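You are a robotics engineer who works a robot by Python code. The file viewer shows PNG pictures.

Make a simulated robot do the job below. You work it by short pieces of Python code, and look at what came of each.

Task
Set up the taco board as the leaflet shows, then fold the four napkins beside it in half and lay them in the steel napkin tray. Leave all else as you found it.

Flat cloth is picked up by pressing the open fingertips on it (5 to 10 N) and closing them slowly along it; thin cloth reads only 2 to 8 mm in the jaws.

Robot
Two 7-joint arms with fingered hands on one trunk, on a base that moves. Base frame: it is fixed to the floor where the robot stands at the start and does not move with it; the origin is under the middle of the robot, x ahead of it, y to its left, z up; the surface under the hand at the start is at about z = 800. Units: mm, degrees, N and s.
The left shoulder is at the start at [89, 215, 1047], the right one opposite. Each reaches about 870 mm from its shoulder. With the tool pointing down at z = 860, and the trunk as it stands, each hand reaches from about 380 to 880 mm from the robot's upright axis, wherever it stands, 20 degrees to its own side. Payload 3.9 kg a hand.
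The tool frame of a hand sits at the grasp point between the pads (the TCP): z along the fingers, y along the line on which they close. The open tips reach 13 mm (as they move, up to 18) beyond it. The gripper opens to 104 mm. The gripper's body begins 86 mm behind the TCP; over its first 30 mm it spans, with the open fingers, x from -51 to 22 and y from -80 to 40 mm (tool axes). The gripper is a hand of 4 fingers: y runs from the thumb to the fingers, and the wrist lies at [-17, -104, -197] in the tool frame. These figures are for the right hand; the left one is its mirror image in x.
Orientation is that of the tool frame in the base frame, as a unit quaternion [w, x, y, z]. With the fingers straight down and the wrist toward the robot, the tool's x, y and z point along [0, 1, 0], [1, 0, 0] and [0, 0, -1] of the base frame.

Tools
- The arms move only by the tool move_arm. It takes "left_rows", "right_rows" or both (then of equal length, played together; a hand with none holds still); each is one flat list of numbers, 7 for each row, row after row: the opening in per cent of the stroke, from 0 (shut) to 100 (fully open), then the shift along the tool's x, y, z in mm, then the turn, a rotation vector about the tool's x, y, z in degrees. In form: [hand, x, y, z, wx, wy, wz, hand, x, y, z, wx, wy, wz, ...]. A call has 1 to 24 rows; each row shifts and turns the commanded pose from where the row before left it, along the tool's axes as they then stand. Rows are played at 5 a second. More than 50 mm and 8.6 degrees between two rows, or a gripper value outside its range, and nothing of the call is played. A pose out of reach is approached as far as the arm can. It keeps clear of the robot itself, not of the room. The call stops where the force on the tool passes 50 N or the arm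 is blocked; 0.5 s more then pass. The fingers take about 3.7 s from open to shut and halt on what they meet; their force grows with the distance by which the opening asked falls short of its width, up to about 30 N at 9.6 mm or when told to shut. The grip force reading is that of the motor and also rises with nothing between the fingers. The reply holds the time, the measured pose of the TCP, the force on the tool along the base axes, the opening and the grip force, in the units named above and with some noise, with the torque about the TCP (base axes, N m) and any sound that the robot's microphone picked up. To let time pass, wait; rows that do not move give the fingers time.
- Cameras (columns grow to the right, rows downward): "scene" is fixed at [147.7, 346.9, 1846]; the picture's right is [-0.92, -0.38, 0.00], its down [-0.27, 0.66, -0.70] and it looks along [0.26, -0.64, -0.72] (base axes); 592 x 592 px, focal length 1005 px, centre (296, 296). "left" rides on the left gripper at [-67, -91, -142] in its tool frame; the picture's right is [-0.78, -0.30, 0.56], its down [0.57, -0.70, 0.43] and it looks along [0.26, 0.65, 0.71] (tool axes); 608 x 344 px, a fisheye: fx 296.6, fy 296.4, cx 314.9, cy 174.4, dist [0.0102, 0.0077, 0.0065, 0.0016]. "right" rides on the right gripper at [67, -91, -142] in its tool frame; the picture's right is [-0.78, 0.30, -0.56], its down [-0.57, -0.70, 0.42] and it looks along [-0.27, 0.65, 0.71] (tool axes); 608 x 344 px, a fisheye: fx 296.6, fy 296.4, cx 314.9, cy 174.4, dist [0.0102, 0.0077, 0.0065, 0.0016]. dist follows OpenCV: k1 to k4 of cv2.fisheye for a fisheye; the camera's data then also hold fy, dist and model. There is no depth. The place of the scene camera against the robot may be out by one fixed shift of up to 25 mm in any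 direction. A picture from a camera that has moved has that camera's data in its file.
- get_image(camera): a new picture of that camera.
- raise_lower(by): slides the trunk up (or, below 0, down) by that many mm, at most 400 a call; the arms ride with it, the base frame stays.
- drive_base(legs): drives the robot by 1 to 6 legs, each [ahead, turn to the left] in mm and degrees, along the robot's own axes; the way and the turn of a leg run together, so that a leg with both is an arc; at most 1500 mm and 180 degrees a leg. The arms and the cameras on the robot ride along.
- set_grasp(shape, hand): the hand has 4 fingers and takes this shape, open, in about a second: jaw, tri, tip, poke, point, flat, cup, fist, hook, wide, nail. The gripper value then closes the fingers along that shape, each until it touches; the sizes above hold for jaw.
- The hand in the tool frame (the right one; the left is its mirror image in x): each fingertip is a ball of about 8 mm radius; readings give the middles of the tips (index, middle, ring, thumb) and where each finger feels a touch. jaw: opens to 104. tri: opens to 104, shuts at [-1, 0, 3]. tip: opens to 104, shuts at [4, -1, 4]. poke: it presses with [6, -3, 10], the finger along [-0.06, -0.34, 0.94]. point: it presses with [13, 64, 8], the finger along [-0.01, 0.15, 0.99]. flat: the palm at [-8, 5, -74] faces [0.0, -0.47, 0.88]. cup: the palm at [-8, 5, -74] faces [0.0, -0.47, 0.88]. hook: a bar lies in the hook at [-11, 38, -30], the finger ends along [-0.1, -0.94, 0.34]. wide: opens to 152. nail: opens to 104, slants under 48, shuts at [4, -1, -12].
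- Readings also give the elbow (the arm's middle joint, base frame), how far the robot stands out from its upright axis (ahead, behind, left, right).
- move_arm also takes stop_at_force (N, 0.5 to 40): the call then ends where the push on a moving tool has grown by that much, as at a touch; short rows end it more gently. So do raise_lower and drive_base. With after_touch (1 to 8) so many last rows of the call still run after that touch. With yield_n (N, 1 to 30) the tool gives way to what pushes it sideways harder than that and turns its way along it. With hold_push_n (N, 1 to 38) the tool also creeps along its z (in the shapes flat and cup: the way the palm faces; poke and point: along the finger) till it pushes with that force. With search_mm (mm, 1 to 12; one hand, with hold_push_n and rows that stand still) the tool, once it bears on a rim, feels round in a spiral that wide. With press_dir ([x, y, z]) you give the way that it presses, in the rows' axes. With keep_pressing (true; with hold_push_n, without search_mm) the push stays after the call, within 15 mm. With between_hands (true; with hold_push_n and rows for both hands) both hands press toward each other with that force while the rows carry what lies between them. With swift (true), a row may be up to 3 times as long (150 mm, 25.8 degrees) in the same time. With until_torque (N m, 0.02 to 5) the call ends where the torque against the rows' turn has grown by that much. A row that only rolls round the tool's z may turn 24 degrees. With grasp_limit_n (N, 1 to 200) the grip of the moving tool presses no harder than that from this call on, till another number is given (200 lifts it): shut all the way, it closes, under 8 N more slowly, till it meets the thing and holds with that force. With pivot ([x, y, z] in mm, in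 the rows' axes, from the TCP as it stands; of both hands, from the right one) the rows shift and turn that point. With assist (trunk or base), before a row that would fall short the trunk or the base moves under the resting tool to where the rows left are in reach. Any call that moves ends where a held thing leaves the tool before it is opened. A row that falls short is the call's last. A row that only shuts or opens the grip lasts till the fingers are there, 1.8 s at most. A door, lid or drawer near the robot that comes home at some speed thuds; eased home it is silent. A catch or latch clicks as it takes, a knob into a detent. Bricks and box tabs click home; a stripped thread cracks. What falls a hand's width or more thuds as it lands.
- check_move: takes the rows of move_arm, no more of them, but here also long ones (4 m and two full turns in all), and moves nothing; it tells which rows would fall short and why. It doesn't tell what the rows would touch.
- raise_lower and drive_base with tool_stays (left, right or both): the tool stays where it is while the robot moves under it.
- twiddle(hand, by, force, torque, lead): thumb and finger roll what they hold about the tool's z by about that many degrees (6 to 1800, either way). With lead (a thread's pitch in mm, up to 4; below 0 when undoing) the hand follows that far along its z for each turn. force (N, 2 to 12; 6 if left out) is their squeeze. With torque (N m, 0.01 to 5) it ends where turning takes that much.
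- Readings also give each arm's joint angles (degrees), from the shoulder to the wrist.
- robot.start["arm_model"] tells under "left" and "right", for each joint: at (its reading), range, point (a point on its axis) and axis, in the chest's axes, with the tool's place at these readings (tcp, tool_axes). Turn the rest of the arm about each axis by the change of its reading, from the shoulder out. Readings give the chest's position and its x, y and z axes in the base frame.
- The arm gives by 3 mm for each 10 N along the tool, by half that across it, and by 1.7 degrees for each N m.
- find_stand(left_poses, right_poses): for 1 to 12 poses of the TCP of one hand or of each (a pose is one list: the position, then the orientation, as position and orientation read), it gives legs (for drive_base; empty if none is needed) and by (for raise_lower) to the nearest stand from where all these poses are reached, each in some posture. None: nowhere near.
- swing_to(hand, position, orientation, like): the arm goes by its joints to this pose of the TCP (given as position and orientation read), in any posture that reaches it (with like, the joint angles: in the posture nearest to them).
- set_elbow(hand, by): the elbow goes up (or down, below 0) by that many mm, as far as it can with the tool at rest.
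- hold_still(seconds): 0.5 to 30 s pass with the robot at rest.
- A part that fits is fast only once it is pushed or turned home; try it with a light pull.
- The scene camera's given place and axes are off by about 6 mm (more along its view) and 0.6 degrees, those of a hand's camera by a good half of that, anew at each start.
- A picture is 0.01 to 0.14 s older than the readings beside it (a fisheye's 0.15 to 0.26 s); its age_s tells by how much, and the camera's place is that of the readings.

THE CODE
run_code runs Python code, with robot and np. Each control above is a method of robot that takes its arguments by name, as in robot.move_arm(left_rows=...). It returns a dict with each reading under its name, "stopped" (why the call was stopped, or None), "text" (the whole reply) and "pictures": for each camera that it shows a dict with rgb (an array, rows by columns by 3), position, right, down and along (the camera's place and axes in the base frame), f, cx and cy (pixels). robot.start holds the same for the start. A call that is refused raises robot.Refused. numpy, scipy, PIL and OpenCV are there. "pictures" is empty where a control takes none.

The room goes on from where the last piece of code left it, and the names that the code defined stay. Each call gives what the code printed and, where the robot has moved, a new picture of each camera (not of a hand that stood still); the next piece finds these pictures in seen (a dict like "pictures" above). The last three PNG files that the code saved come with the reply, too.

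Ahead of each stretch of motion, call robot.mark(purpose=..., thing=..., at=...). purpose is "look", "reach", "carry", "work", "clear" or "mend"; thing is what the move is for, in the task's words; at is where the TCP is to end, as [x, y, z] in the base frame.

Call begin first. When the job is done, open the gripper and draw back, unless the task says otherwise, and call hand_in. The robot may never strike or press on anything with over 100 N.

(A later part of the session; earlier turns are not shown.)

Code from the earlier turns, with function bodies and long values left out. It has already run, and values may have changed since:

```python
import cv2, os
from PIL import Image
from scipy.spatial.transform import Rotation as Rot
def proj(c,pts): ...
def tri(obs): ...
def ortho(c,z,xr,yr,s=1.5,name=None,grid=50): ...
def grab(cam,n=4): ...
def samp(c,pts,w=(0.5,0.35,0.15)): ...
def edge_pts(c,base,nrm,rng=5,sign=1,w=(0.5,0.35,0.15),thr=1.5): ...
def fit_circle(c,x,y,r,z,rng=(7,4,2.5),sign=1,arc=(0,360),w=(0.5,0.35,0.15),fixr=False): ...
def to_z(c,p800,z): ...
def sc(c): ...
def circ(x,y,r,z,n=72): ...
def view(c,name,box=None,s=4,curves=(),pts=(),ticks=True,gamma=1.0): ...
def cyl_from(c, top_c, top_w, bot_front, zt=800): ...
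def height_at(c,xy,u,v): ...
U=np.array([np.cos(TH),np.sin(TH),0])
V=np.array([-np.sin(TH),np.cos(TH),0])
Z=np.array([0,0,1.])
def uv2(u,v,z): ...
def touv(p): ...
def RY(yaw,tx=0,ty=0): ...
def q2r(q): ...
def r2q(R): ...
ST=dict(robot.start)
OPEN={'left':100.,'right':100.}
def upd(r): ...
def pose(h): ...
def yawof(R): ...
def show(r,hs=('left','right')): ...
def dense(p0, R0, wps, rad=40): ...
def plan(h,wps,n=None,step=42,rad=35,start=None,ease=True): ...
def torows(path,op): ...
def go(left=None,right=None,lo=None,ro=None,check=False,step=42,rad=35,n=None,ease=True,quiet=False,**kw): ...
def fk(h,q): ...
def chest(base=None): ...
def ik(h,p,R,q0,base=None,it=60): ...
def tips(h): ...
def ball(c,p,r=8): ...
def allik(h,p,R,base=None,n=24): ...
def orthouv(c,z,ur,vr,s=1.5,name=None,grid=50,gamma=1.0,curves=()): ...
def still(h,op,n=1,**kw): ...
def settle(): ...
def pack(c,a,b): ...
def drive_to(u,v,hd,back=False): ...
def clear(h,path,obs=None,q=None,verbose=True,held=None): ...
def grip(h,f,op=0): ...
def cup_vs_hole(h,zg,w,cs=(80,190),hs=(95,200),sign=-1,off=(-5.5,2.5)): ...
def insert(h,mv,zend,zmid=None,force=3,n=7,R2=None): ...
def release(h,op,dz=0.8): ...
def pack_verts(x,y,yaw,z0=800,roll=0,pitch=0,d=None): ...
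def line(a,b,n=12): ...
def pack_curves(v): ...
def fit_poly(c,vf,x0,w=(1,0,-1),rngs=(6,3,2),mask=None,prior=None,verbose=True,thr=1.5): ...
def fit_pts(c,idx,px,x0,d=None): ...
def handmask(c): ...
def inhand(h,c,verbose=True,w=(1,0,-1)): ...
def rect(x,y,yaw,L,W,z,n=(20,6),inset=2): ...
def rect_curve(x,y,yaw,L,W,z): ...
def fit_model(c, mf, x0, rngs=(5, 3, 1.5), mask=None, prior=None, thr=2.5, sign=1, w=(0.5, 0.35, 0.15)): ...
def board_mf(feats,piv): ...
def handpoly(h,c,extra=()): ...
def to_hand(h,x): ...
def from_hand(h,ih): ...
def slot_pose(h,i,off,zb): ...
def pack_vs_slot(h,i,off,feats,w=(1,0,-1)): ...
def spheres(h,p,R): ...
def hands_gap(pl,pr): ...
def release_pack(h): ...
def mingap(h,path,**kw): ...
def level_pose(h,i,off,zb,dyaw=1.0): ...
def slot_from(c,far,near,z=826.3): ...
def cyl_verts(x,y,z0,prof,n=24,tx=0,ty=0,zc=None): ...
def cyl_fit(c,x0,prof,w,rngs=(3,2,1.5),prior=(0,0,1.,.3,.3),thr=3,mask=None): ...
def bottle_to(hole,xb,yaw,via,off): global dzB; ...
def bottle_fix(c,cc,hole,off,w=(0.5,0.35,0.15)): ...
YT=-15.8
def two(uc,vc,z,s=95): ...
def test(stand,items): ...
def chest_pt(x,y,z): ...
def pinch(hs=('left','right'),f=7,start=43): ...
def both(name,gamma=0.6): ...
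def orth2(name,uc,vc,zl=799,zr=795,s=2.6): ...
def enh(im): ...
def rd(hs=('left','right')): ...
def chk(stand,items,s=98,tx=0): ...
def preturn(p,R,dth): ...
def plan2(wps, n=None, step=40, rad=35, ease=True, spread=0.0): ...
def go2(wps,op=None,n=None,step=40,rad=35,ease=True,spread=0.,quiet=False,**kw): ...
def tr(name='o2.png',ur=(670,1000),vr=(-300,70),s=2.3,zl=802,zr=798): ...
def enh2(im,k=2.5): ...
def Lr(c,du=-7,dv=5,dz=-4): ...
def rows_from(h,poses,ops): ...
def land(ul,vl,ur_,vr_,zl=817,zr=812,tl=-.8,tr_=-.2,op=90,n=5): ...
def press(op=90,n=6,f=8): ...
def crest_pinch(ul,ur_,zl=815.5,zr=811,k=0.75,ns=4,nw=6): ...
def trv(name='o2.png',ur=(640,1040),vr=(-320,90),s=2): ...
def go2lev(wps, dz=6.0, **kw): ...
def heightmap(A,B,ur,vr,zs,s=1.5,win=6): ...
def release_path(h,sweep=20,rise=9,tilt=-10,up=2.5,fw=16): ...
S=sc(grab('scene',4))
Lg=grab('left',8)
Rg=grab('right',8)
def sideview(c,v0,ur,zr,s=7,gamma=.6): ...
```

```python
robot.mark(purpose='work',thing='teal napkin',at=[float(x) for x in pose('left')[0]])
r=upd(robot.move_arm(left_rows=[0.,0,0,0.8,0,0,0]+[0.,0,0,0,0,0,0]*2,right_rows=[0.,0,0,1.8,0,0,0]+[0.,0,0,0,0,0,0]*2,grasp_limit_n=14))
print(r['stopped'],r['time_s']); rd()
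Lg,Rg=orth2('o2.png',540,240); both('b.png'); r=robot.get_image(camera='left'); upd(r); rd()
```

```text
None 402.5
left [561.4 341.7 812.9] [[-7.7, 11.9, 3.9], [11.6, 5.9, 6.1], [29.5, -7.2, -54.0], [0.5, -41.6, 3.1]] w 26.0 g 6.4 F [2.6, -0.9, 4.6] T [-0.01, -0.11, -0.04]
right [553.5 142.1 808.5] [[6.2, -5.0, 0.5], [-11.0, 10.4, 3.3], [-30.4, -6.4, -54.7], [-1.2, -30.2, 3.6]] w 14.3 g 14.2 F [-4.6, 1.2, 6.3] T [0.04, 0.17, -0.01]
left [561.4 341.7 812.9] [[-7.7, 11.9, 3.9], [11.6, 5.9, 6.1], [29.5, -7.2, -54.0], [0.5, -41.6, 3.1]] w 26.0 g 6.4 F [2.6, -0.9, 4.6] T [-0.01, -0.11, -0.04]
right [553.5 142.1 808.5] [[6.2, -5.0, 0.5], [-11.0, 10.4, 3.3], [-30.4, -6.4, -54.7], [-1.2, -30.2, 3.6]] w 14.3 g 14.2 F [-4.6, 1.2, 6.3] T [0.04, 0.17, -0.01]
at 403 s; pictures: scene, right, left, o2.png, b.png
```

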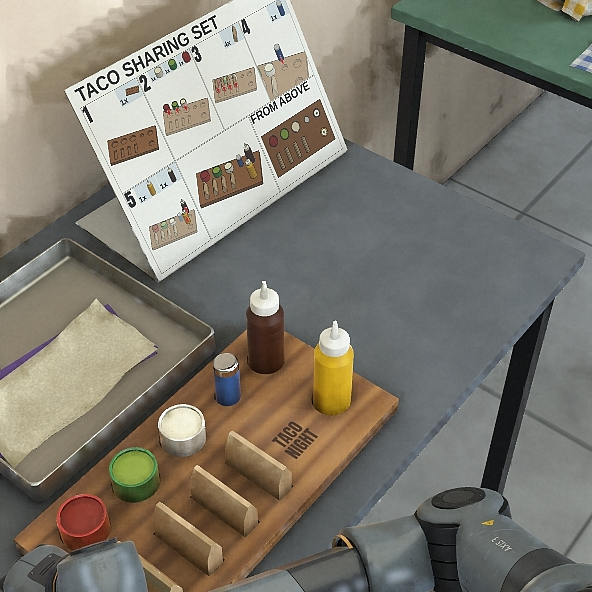

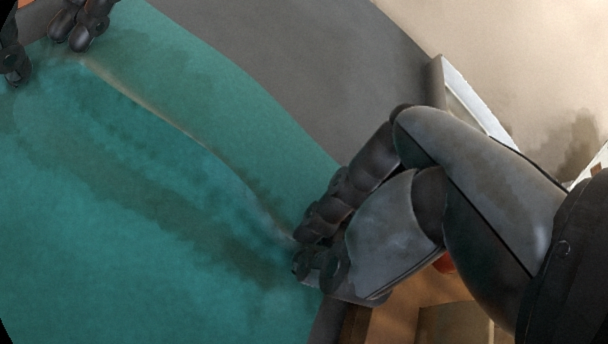

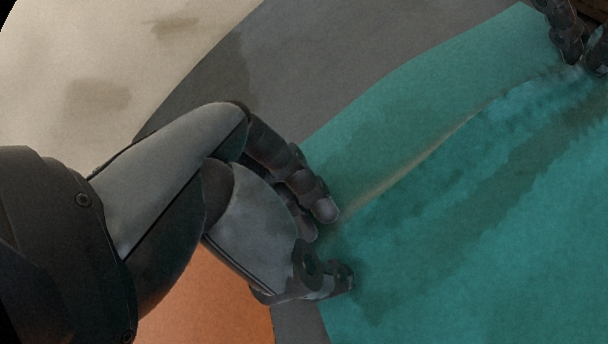

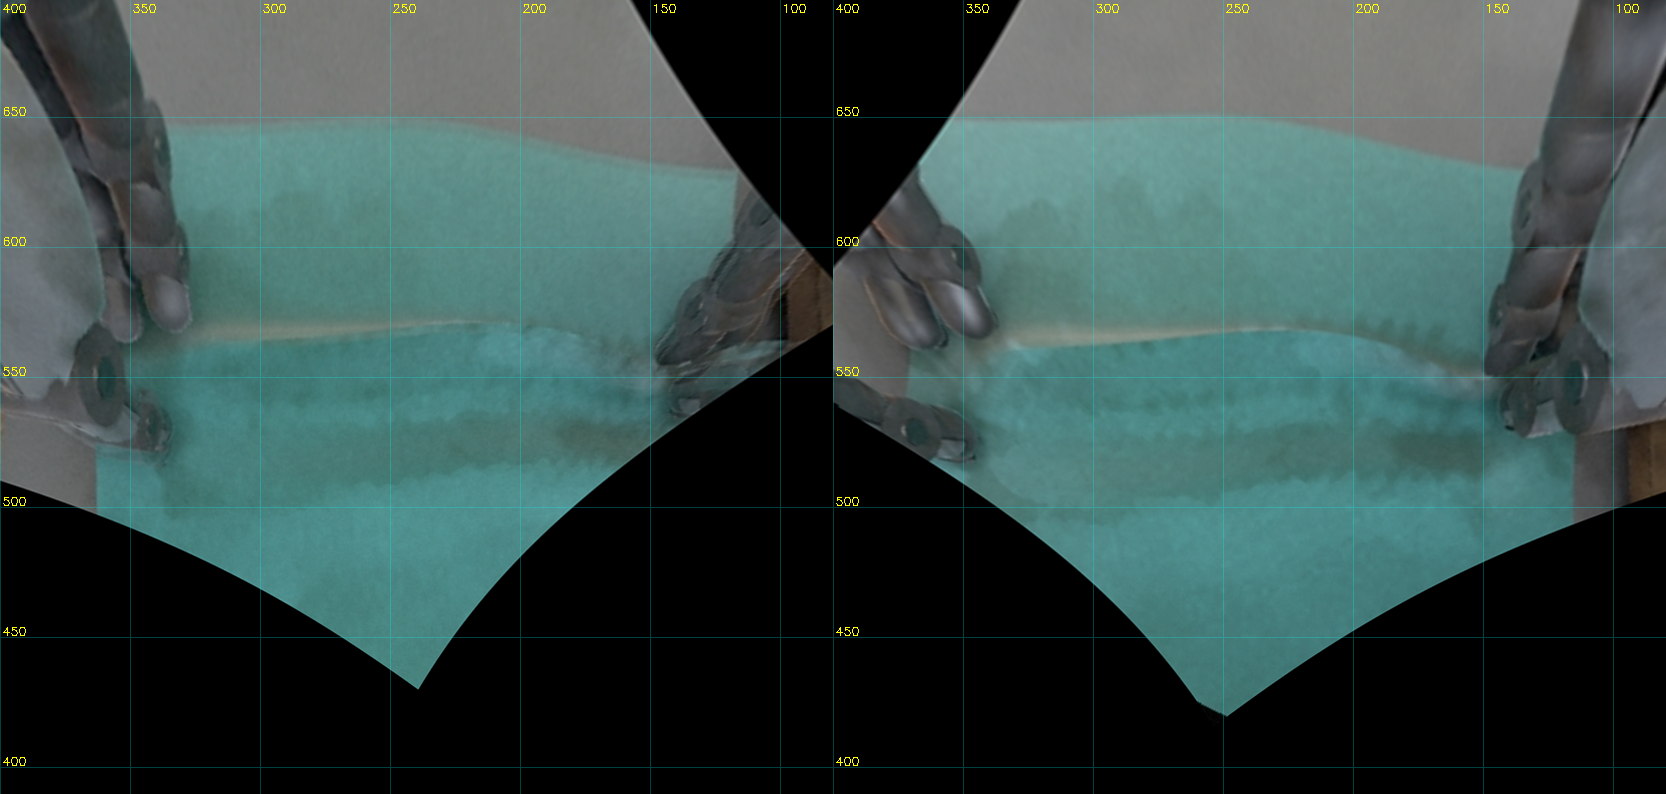

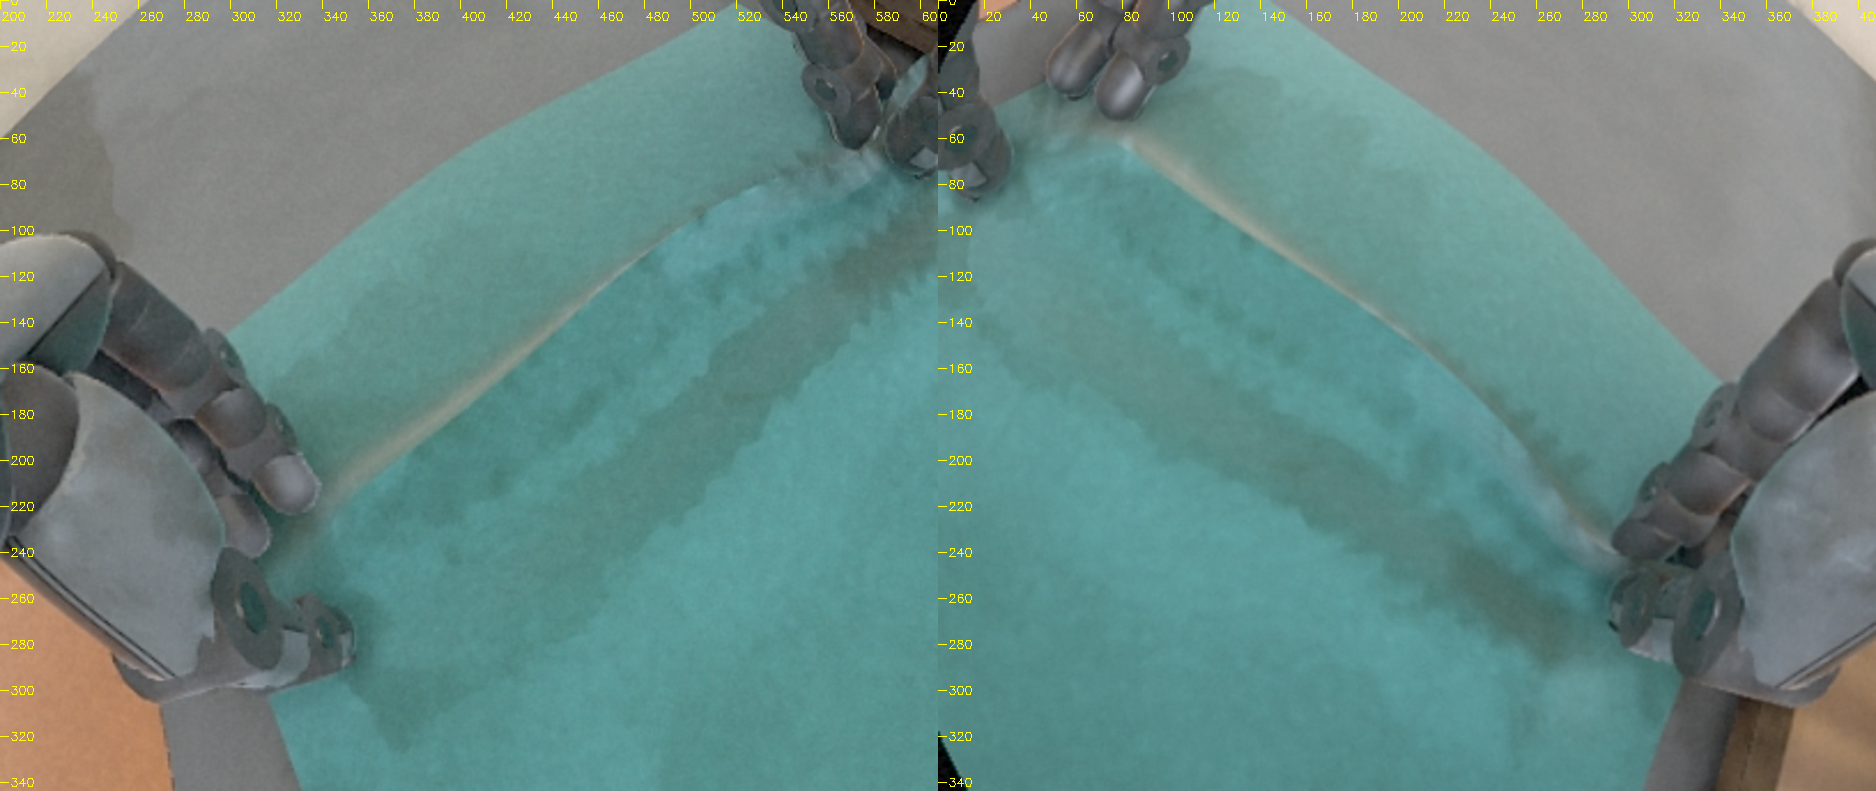

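```python
r=settle(); rd(); print(r['text'][:1500])
Lg,Rg=orth2('o2.png',540,240); both('b.png')
Image.fromarray(np.vstack([sideview(Rg,366,(480,680),(775,835)),sideview(Lg,112,(480,680),(775,835))])).save('sv.png')
```

```text
left [559.2 341.  811.9] [[-6.9, 1.2, 2.7], [11.0, 4.7, 2.5], [29.5, -7.2, -54.0], [0.2, -28.8, 2.4]] w 12.3 g 14.1 F [-2.5, 0.3, 3.6] T [0.07, 0.11, 0.02]
right [553.3 142.3 808.5] [[5.6, -4.2, 2.4], [-11.1, -1.9, -0.4], [-30.0, -6.2, -63.5], [-1.3, -18.3, 2.0]] w 1.0 g 14.3 F [-3.1, 1.8, 4.9] T [-0.06, 0.04, -0.06]
time_s: 403.5
left_position: [630.9, 175.9, 811.9]
left_orientation: [0.003, 0.799, 0.602, 0.002]
left_contact_force: [-2.5, 0.3, 3.6]
left_mean force: [-0.89, -0.79, 3.79]
left_wrist_torque: [0.07, 0.11, 0.02]
left_grip_width: 12.3
left_grasp_force: 14.1
left_shape: tri
left_fingertips: [[-6.9, 1.2, 2.7], [11.0, 4.7, 2.5], [29.5, -7.2, -54.0], [0.2, -28.8, 2.4]]
left_touch: [-, -, -, [-3.5, -32.6, 12.4]]
left_joint angles: [66.7, 57.8, -91.0, 109.6, 31.8, -56.6, 88.7]
left_elbow: [424.1, 533.0, 1121.9]
right_position: [571.2, -13.7, 808.5]
right_orientation: [0.0, 0.796, 0.606, 0.003]
right_contact_force: [-3.1, 1.8, 4.9]
right_mean force: [-3.62, 1.51, 5.92]
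right_wrist_torque: [-0.06, 0.04, -0.06]
right_grip_width: 1.0
right_grasp_force: 14.3
right_shape: tri
right_fingertips: [[5.6, -4.2, 2.4], [-11.1, -1.9, -0.4], [-30.0, -6.2, -63.5], [-1.3, -18.3, 2.0]]
right_joint angles: [33.6, 37.3, -52.3, 106.2, 16.4, -76.7, 64.6]
right_elbow: [179.1, -197.0, 965.0]
trunk travel left (down, up): [-605.0, 335.0]
robot x, y, heading: [27.1, 215.9, -14.4]
stands out: [650.0, 240.0, 480.0, 440.0]
chest position: [23.4, 215.8, 1151.9]
chest axes: [[0.969, -0.2472, 0.0019], [0.2472, 0.969, -0.0001], [-0.0018, 0.0005, 1.0]]
at 404 s; pictures: scene, right, left, o2.png, b.png, sv.png
```

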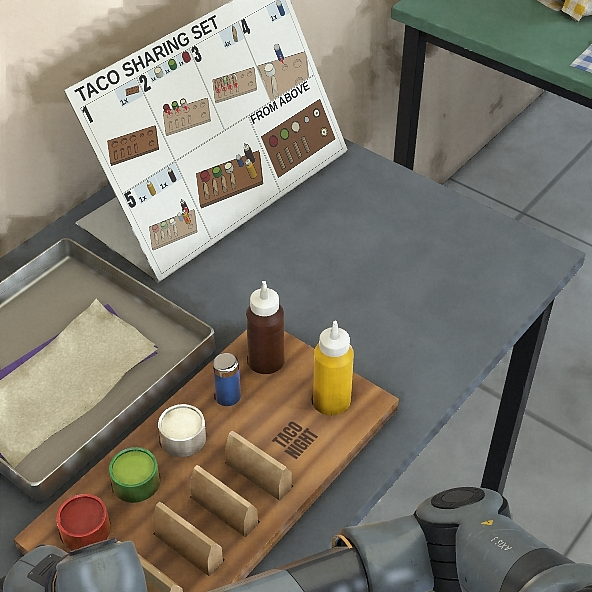

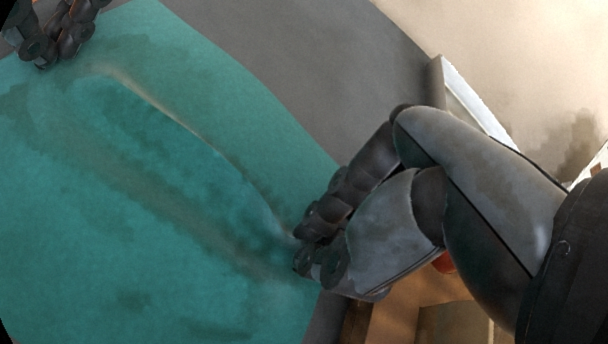

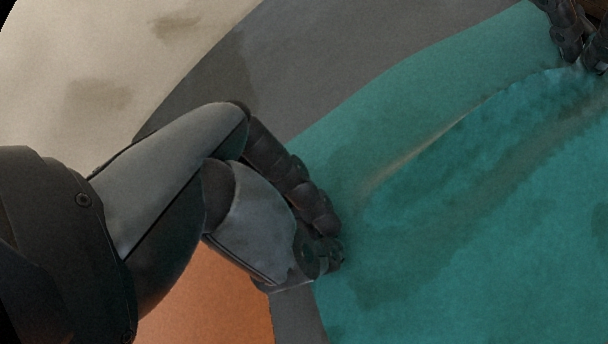

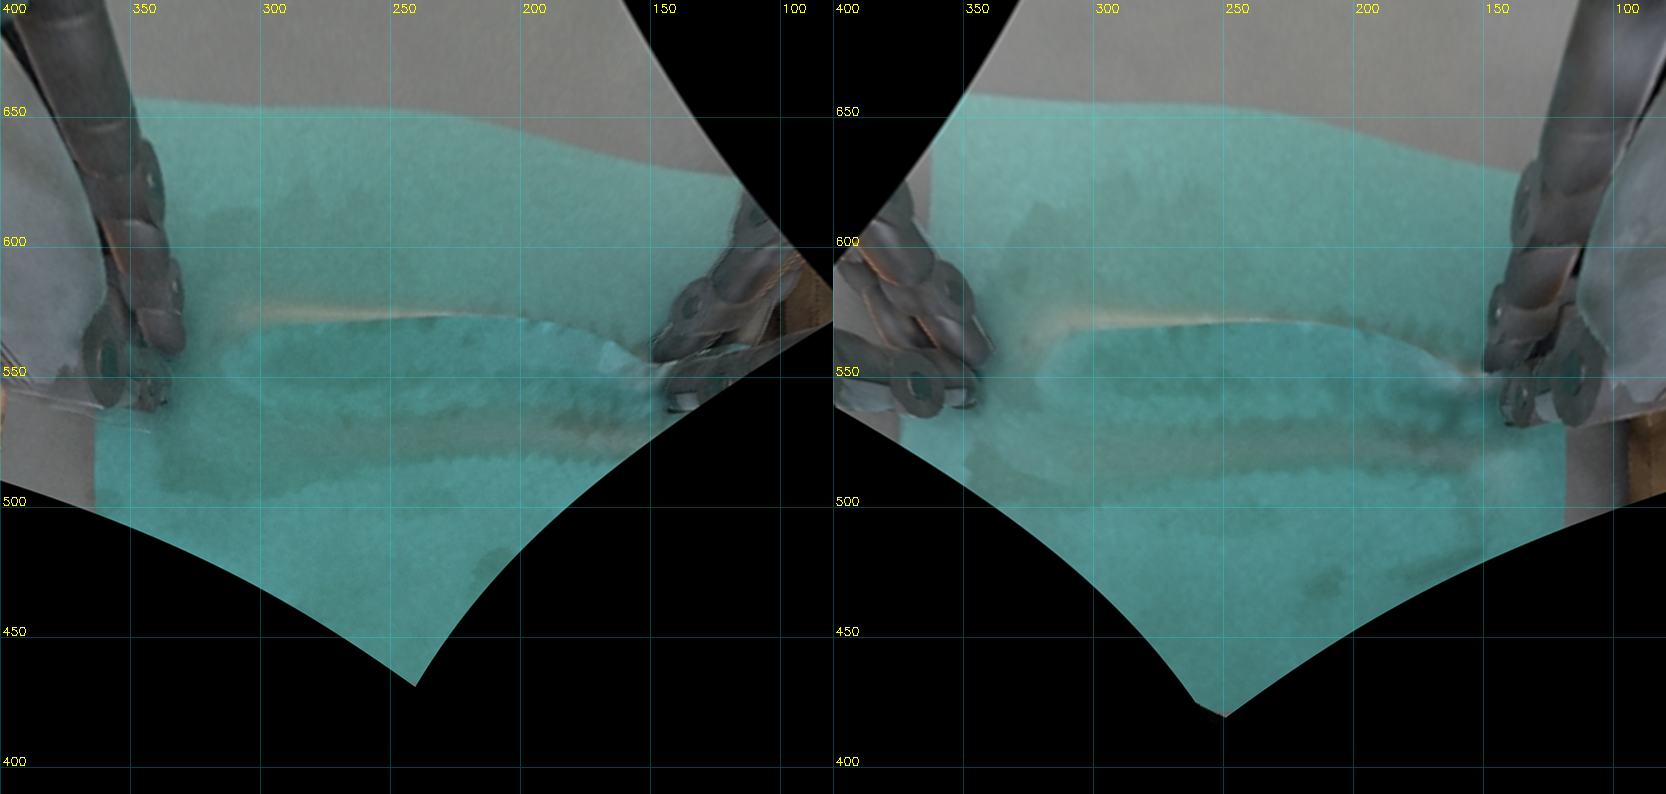

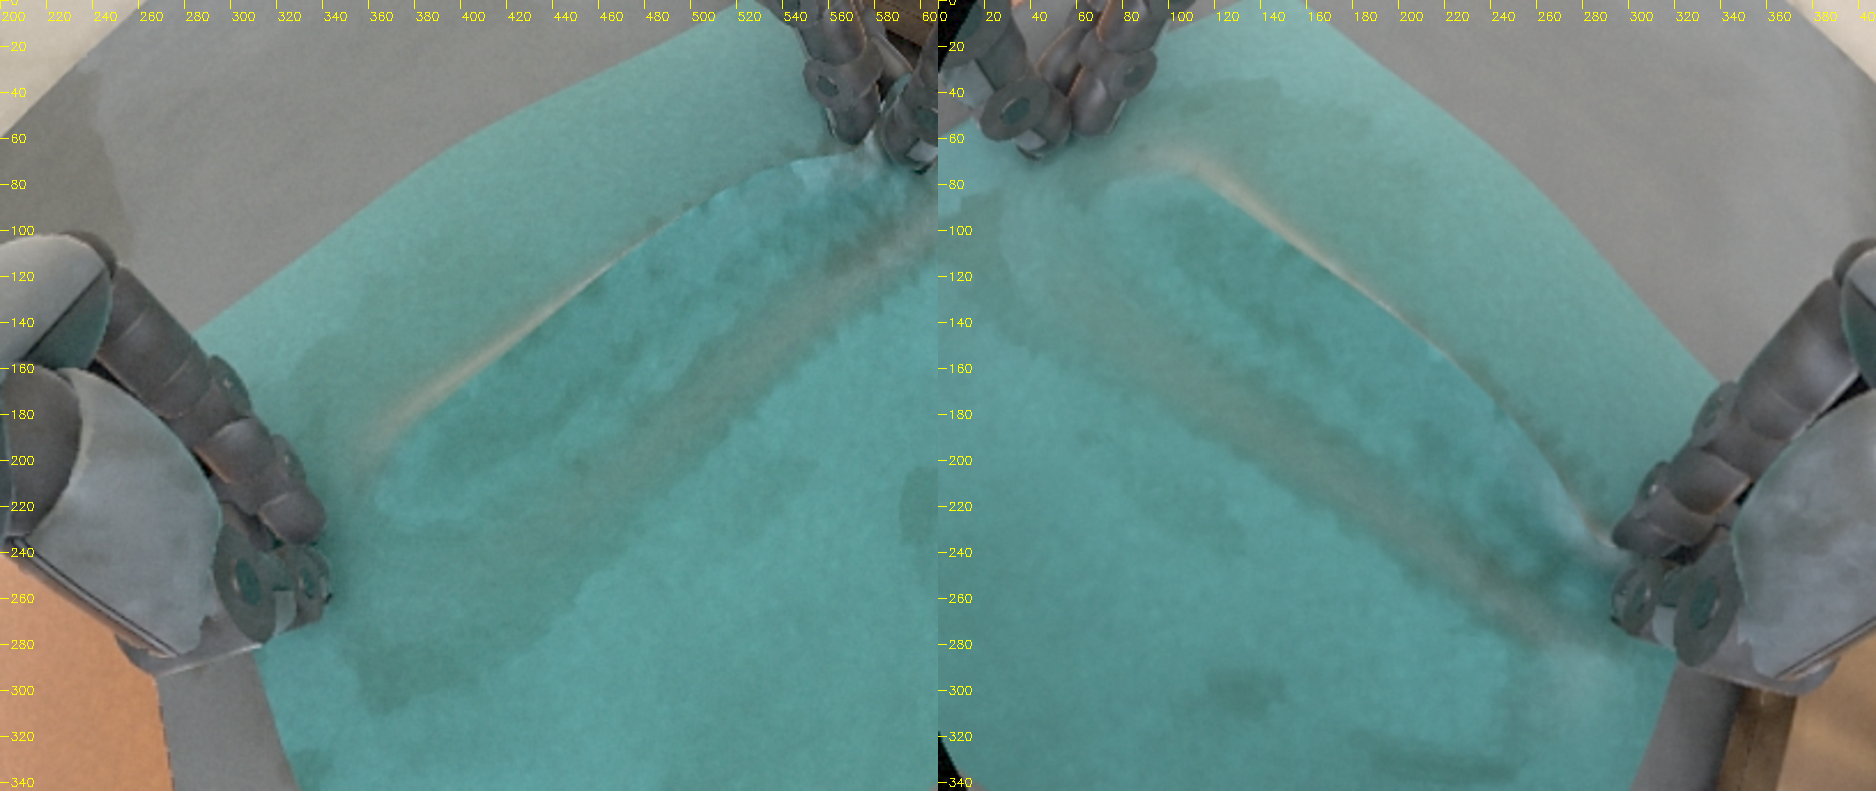

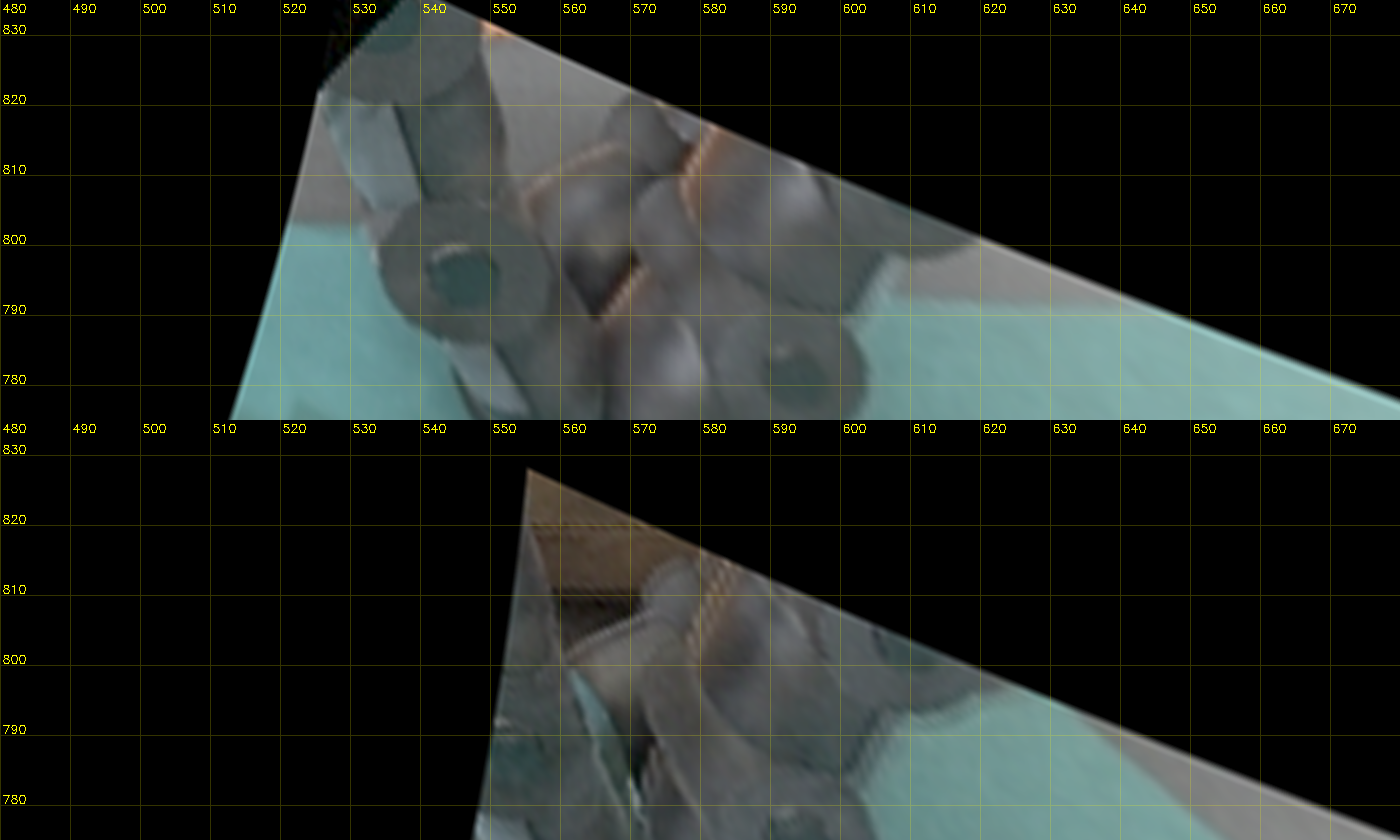

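```python
upd(robot.get_image(camera='left')); 
robot.mark(purpose='mend',thing='teal napkin',at=[float(x) for x in uv2(563,142,811)])
L=[];R_=[]
for i in range(9):
    op=min(45,12+5*i)
    L+=[op,0,-0.9,-0.25,0.55,0,0]; R_+=[op,0,1.1,-0.35,0.55,0,0]
L+=[45,0,0,0,0,0,0]*2; R_+=[45,0,0,0,0,0,0]*2
r=upd(robot.move_arm(left_rows=[float(x) for x in L],right_rows=[float(x) for x in R_])); OPEN['left']=OPEN['right']=45.
print(r['stopped'],r['time_s']); rd()
Lg,Rg=orth2('o2.png',540,240); both('b.png')
```

```text
None 406.6
left [553.3 342.2 814.7] [[-9.9, 31.8, 3.7], [11.2, 35.3, 3.5], [29.5, -7.2, -54.0], [0.0, -31.8, 3.4]] w 48.9 g 0.2 F [1.8, -1.1, 4.7] T [0.04, -0.23, 0.03]
right [565.5 141.9 811.1] [[9.8, 36.2, 3.7], [-10.7, 33.2, 4.5], [-30.0, -7.2, -53.7], [0.6, -32.2, 3.3]] w 50.5 g 0.0 F [0.7, 0.4, 6.3] T [-0.17, -0.25, 0.02]
at 407 s; pictures: scene, right, left, o2.png, b.png
```

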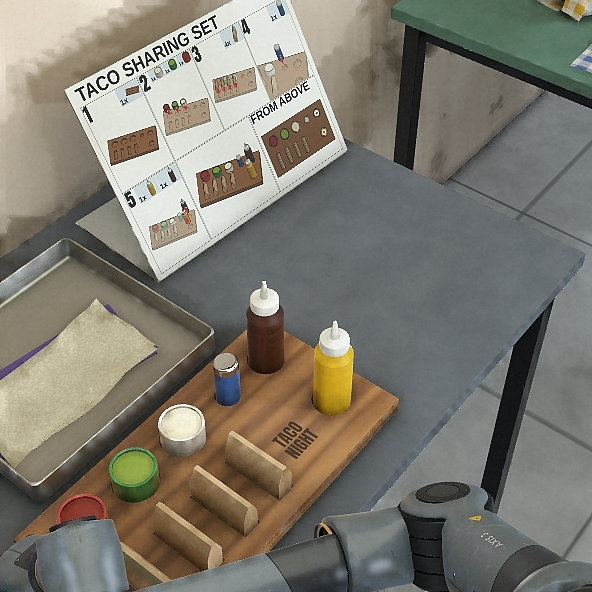

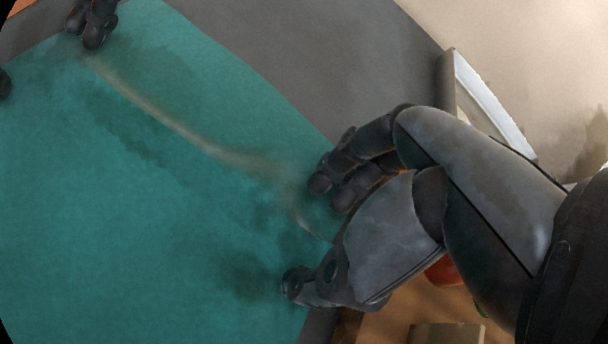

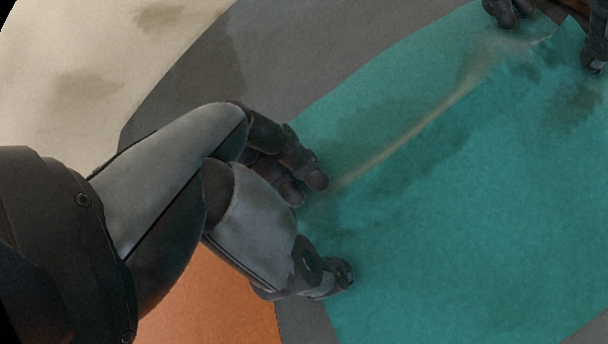

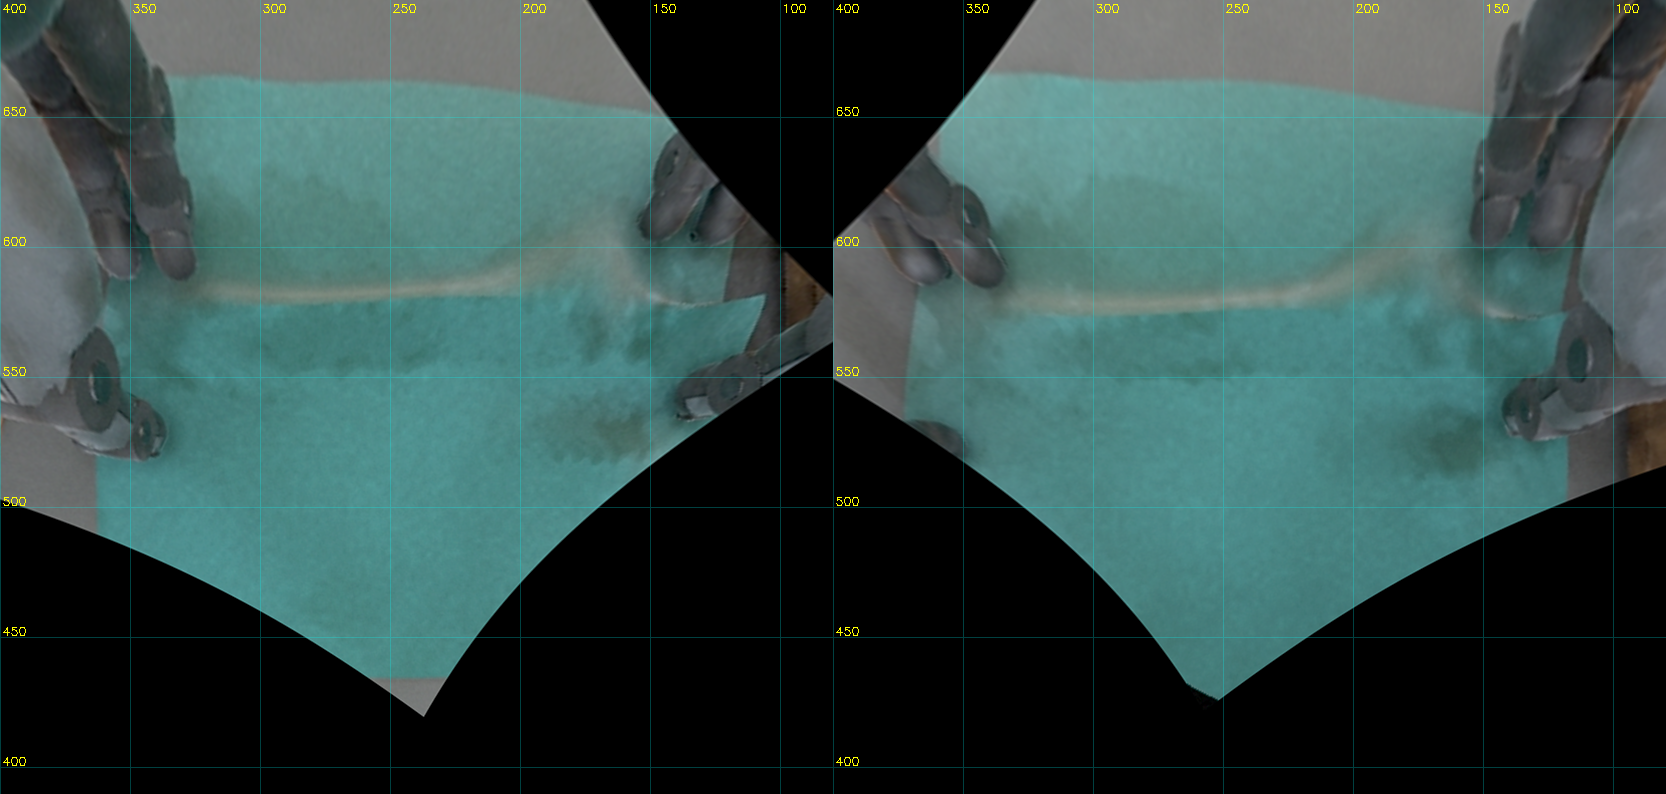

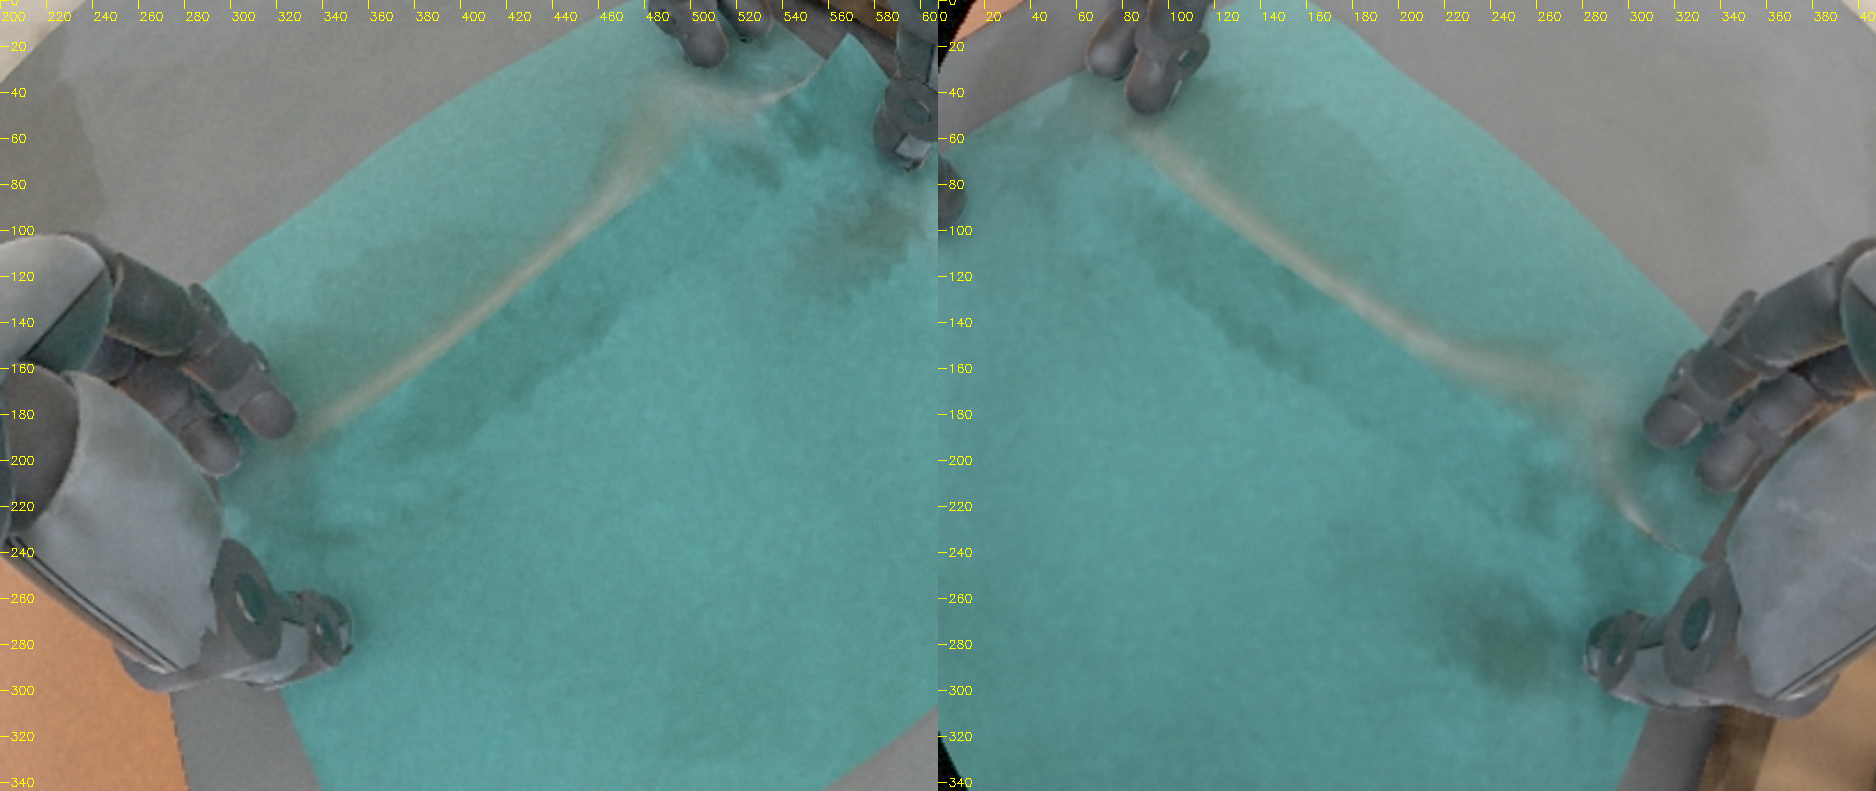

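```python
robot.mark(purpose='mend',thing='teal napkin',at=[float(x) for x in uv2(555,142,807)])
L=[];R_=[]
for i in range(12):
    op=45 if i<2 else 45+5.5*(i-1)
    t=-2.3 if i<2 else -0.08; z=1.45 if i<2 else 0.1
    L+=[op,0,0,z,t,0,0]; R_+=[op,0,0 if i<2 else -1.0,z,t,0,0]
L+=[100,0,0,0,0,0,0]*2; R_+=[100,0,0,0,0,0,0]*2
r=upd(robot.move_arm(left_rows=[float(x) for x in L],right_rows=[float(x) for x in R_],hold_push_n=7)); OPEN['left']=OPEN['right']=100.
print(r['stopped'],r['time_s']); rd()
Lg,Rg=orth2('o2.png',540,240); both('b.png')
```

```text
None 409.9
left [553.  341.9 809.8] [[-11.4, 59.1, 2.6], [10.9, 61.5, 2.9], [29.5, -7.2, -54.0], [-0.2, -60.4, 0.7]] w 97.2 g 0.0 F [2.5, -1.1, 4.4] T [0.01, -0.14, 0.02]
right [553.8 142.5 806.6] [[11.6, 58.0, 2.8], [-11.2, 60.3, 4.0], [-30.0, -7.2, -53.7], [0.2, -64.7, 0.2]] w 102.8 g 0.0 F [-4.1, 1.7, 7.6] T [-0.15, -0.18, -0.05]
at 415 s; pictures: scene, right, left, o2.png, b.png
```

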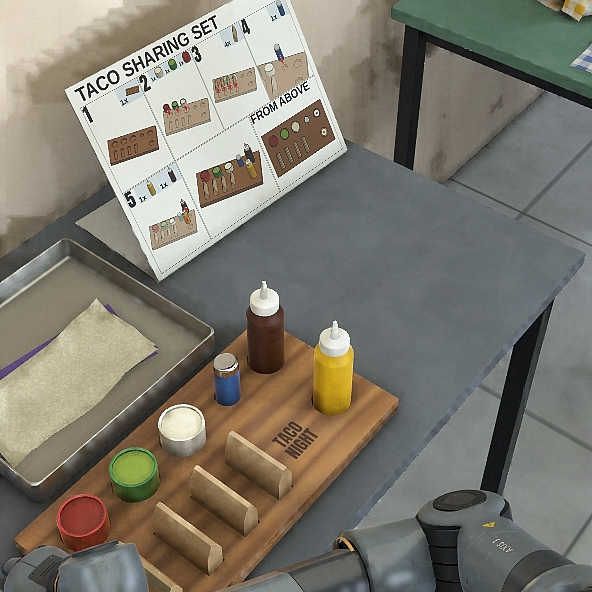

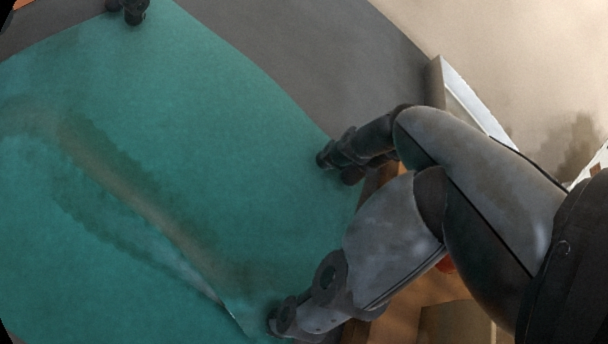

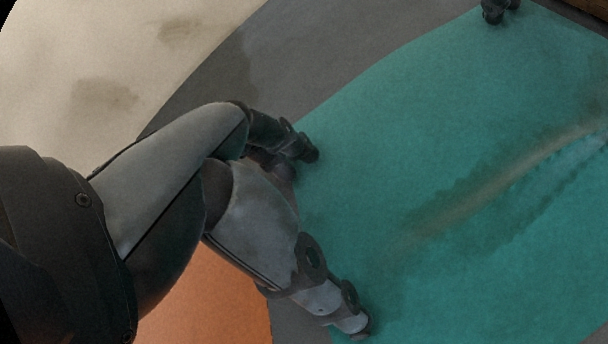

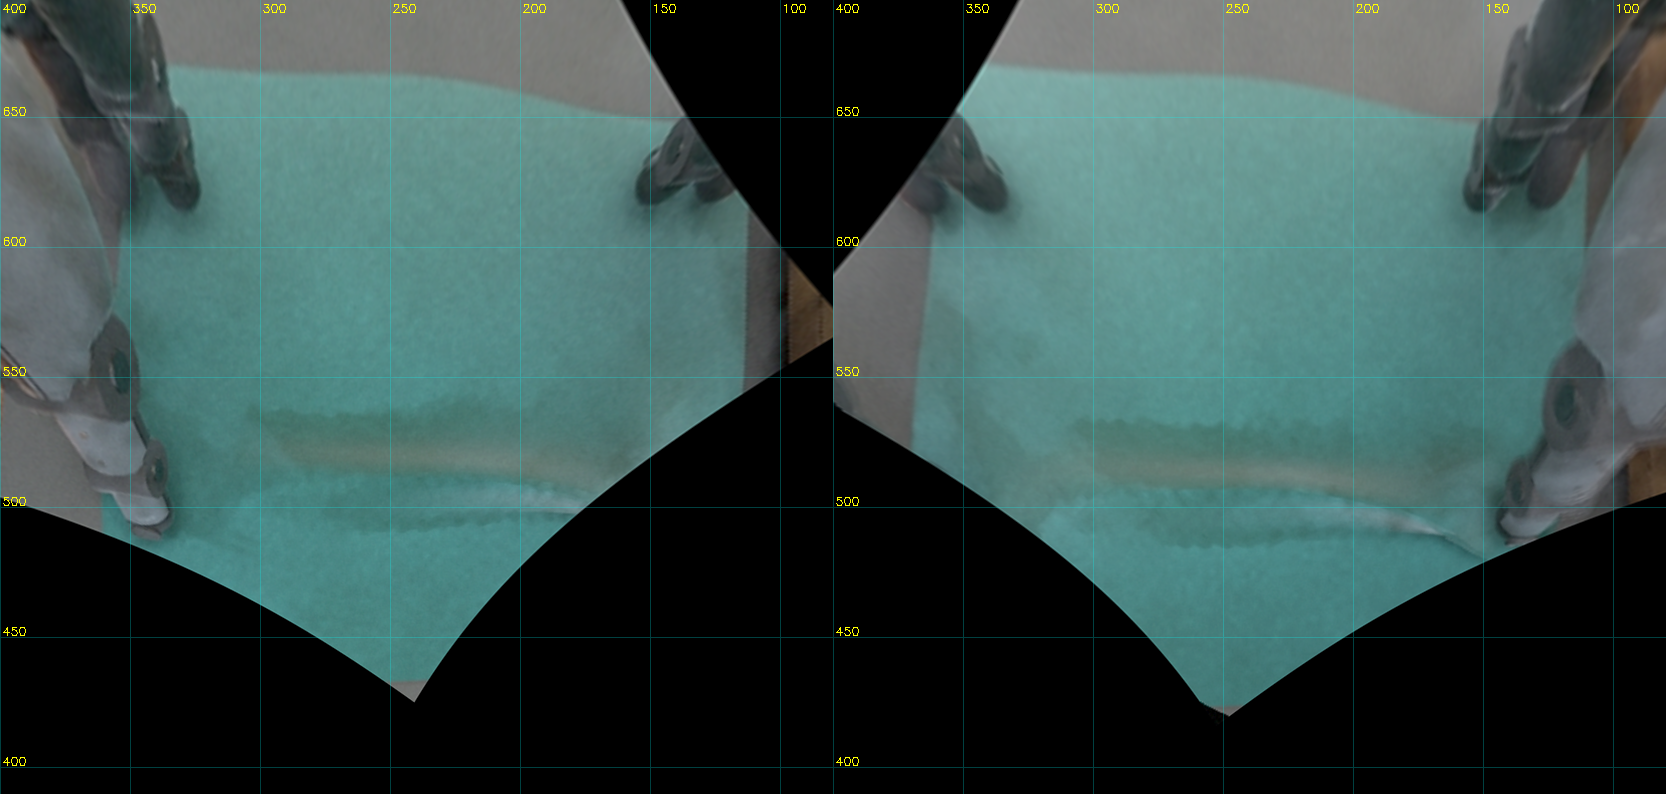

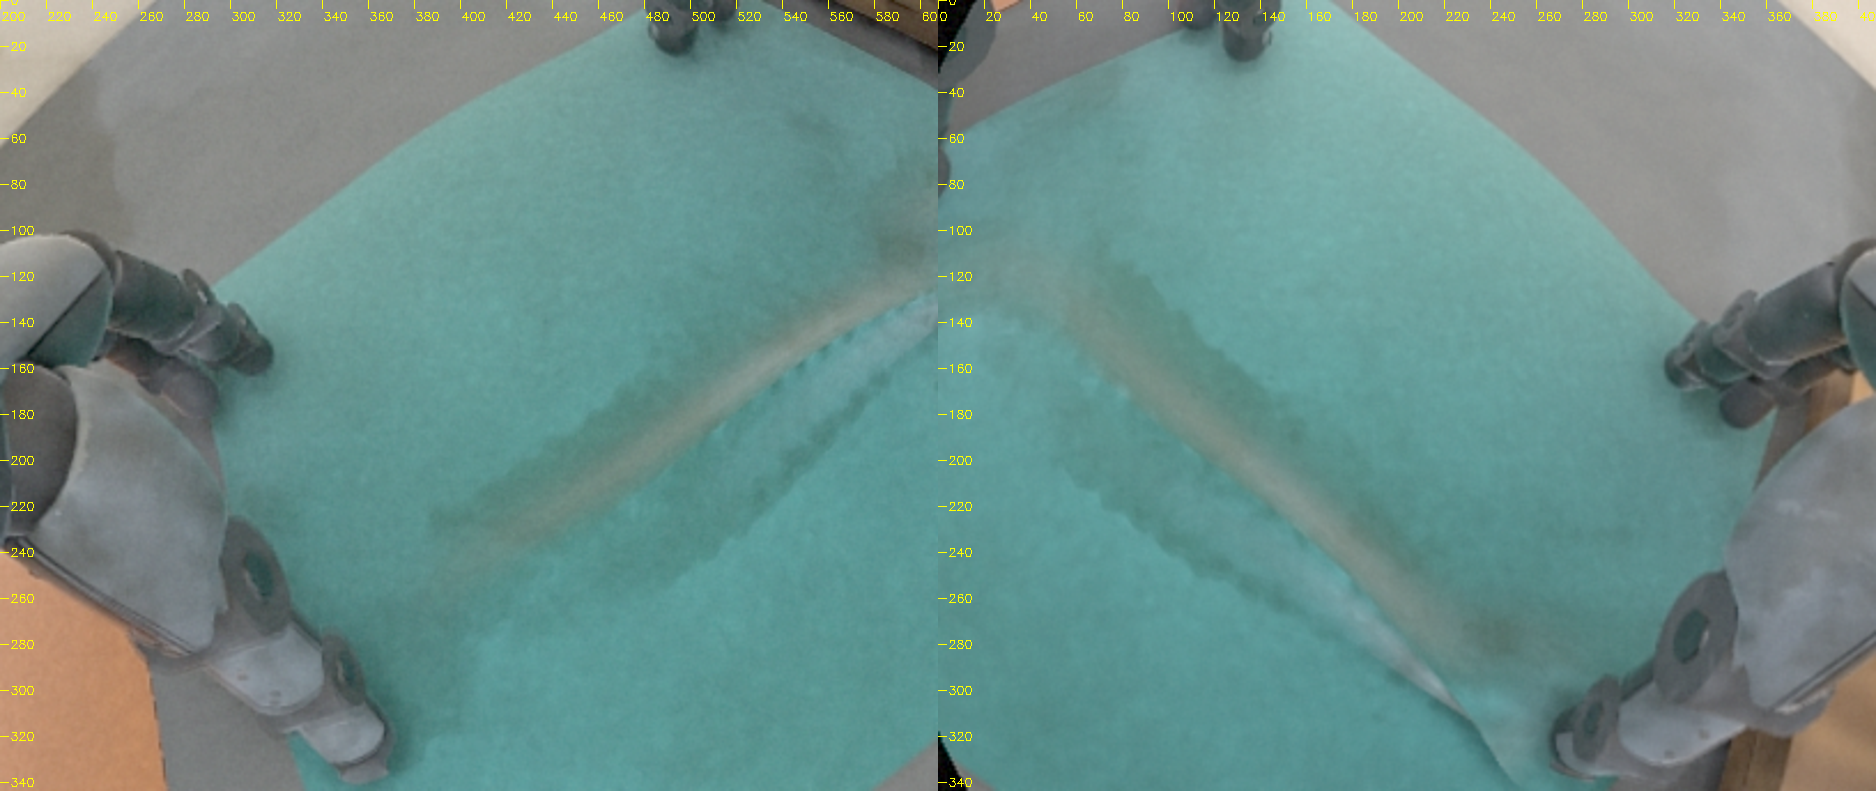

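```python
robot.mark(purpose='mend',thing='teal napkin',at=[float(x) for x in uv2(592,142,812)])
def rowsfor(du,dv,n=6,tilt=4.5,dz=0.):
    rows=[]; th=0
    # tilt about the fingertips (y=60), then drag level
    P=[(np.zeros(3),Rot.identity())]
    for i in range(1,3):
        t=np.radians(tilt*i/2); P.append((np.array([0,0,-60*np.sin(t)+dz*i/2]),Rot.from_rotvec([t,0,0])))
    for i in range(1,n+1): P.append((P[2][0]+np.array([dv*i/n,du*i/n,0]),P[2][1]))
    return torows(P,100)
r=upd(robot.move_arm(left_rows=rowsfor(22,0,dz=0.3),right_rows=rowsfor(40,2,dz=-0.5)))
print(r['stopped'],r['time_s']); rd()
Lg,Rg=orth2('o2.png',560,240); both('b.png')
```

```text
None 418.0
left [573.  341.4 814.3] [[-12.6, 59.2, 1.9], [10.7, 61.7, 3.4], [29.5, -7.2, -54.0], [-0.2, -60.4, 0.7]] w 93.2 g 0.0 F [-3.4, 0.5, 4.7] T [-0.01, -0.31, 0.05]
right [593.  144.  810.8] [[11.6, 58.0, 2.8], [-10.8, 61.9, 4.2], [-30.0, -7.2, -53.7], [-0.1, -60.0, 0.4]] w 102.8 g 0.1 F [-2.9, 1.2, 3.3] T [-0.14, -0.28, -0.05]
at 423 s; pictures: scene, right, left, o2.png, b.png
```

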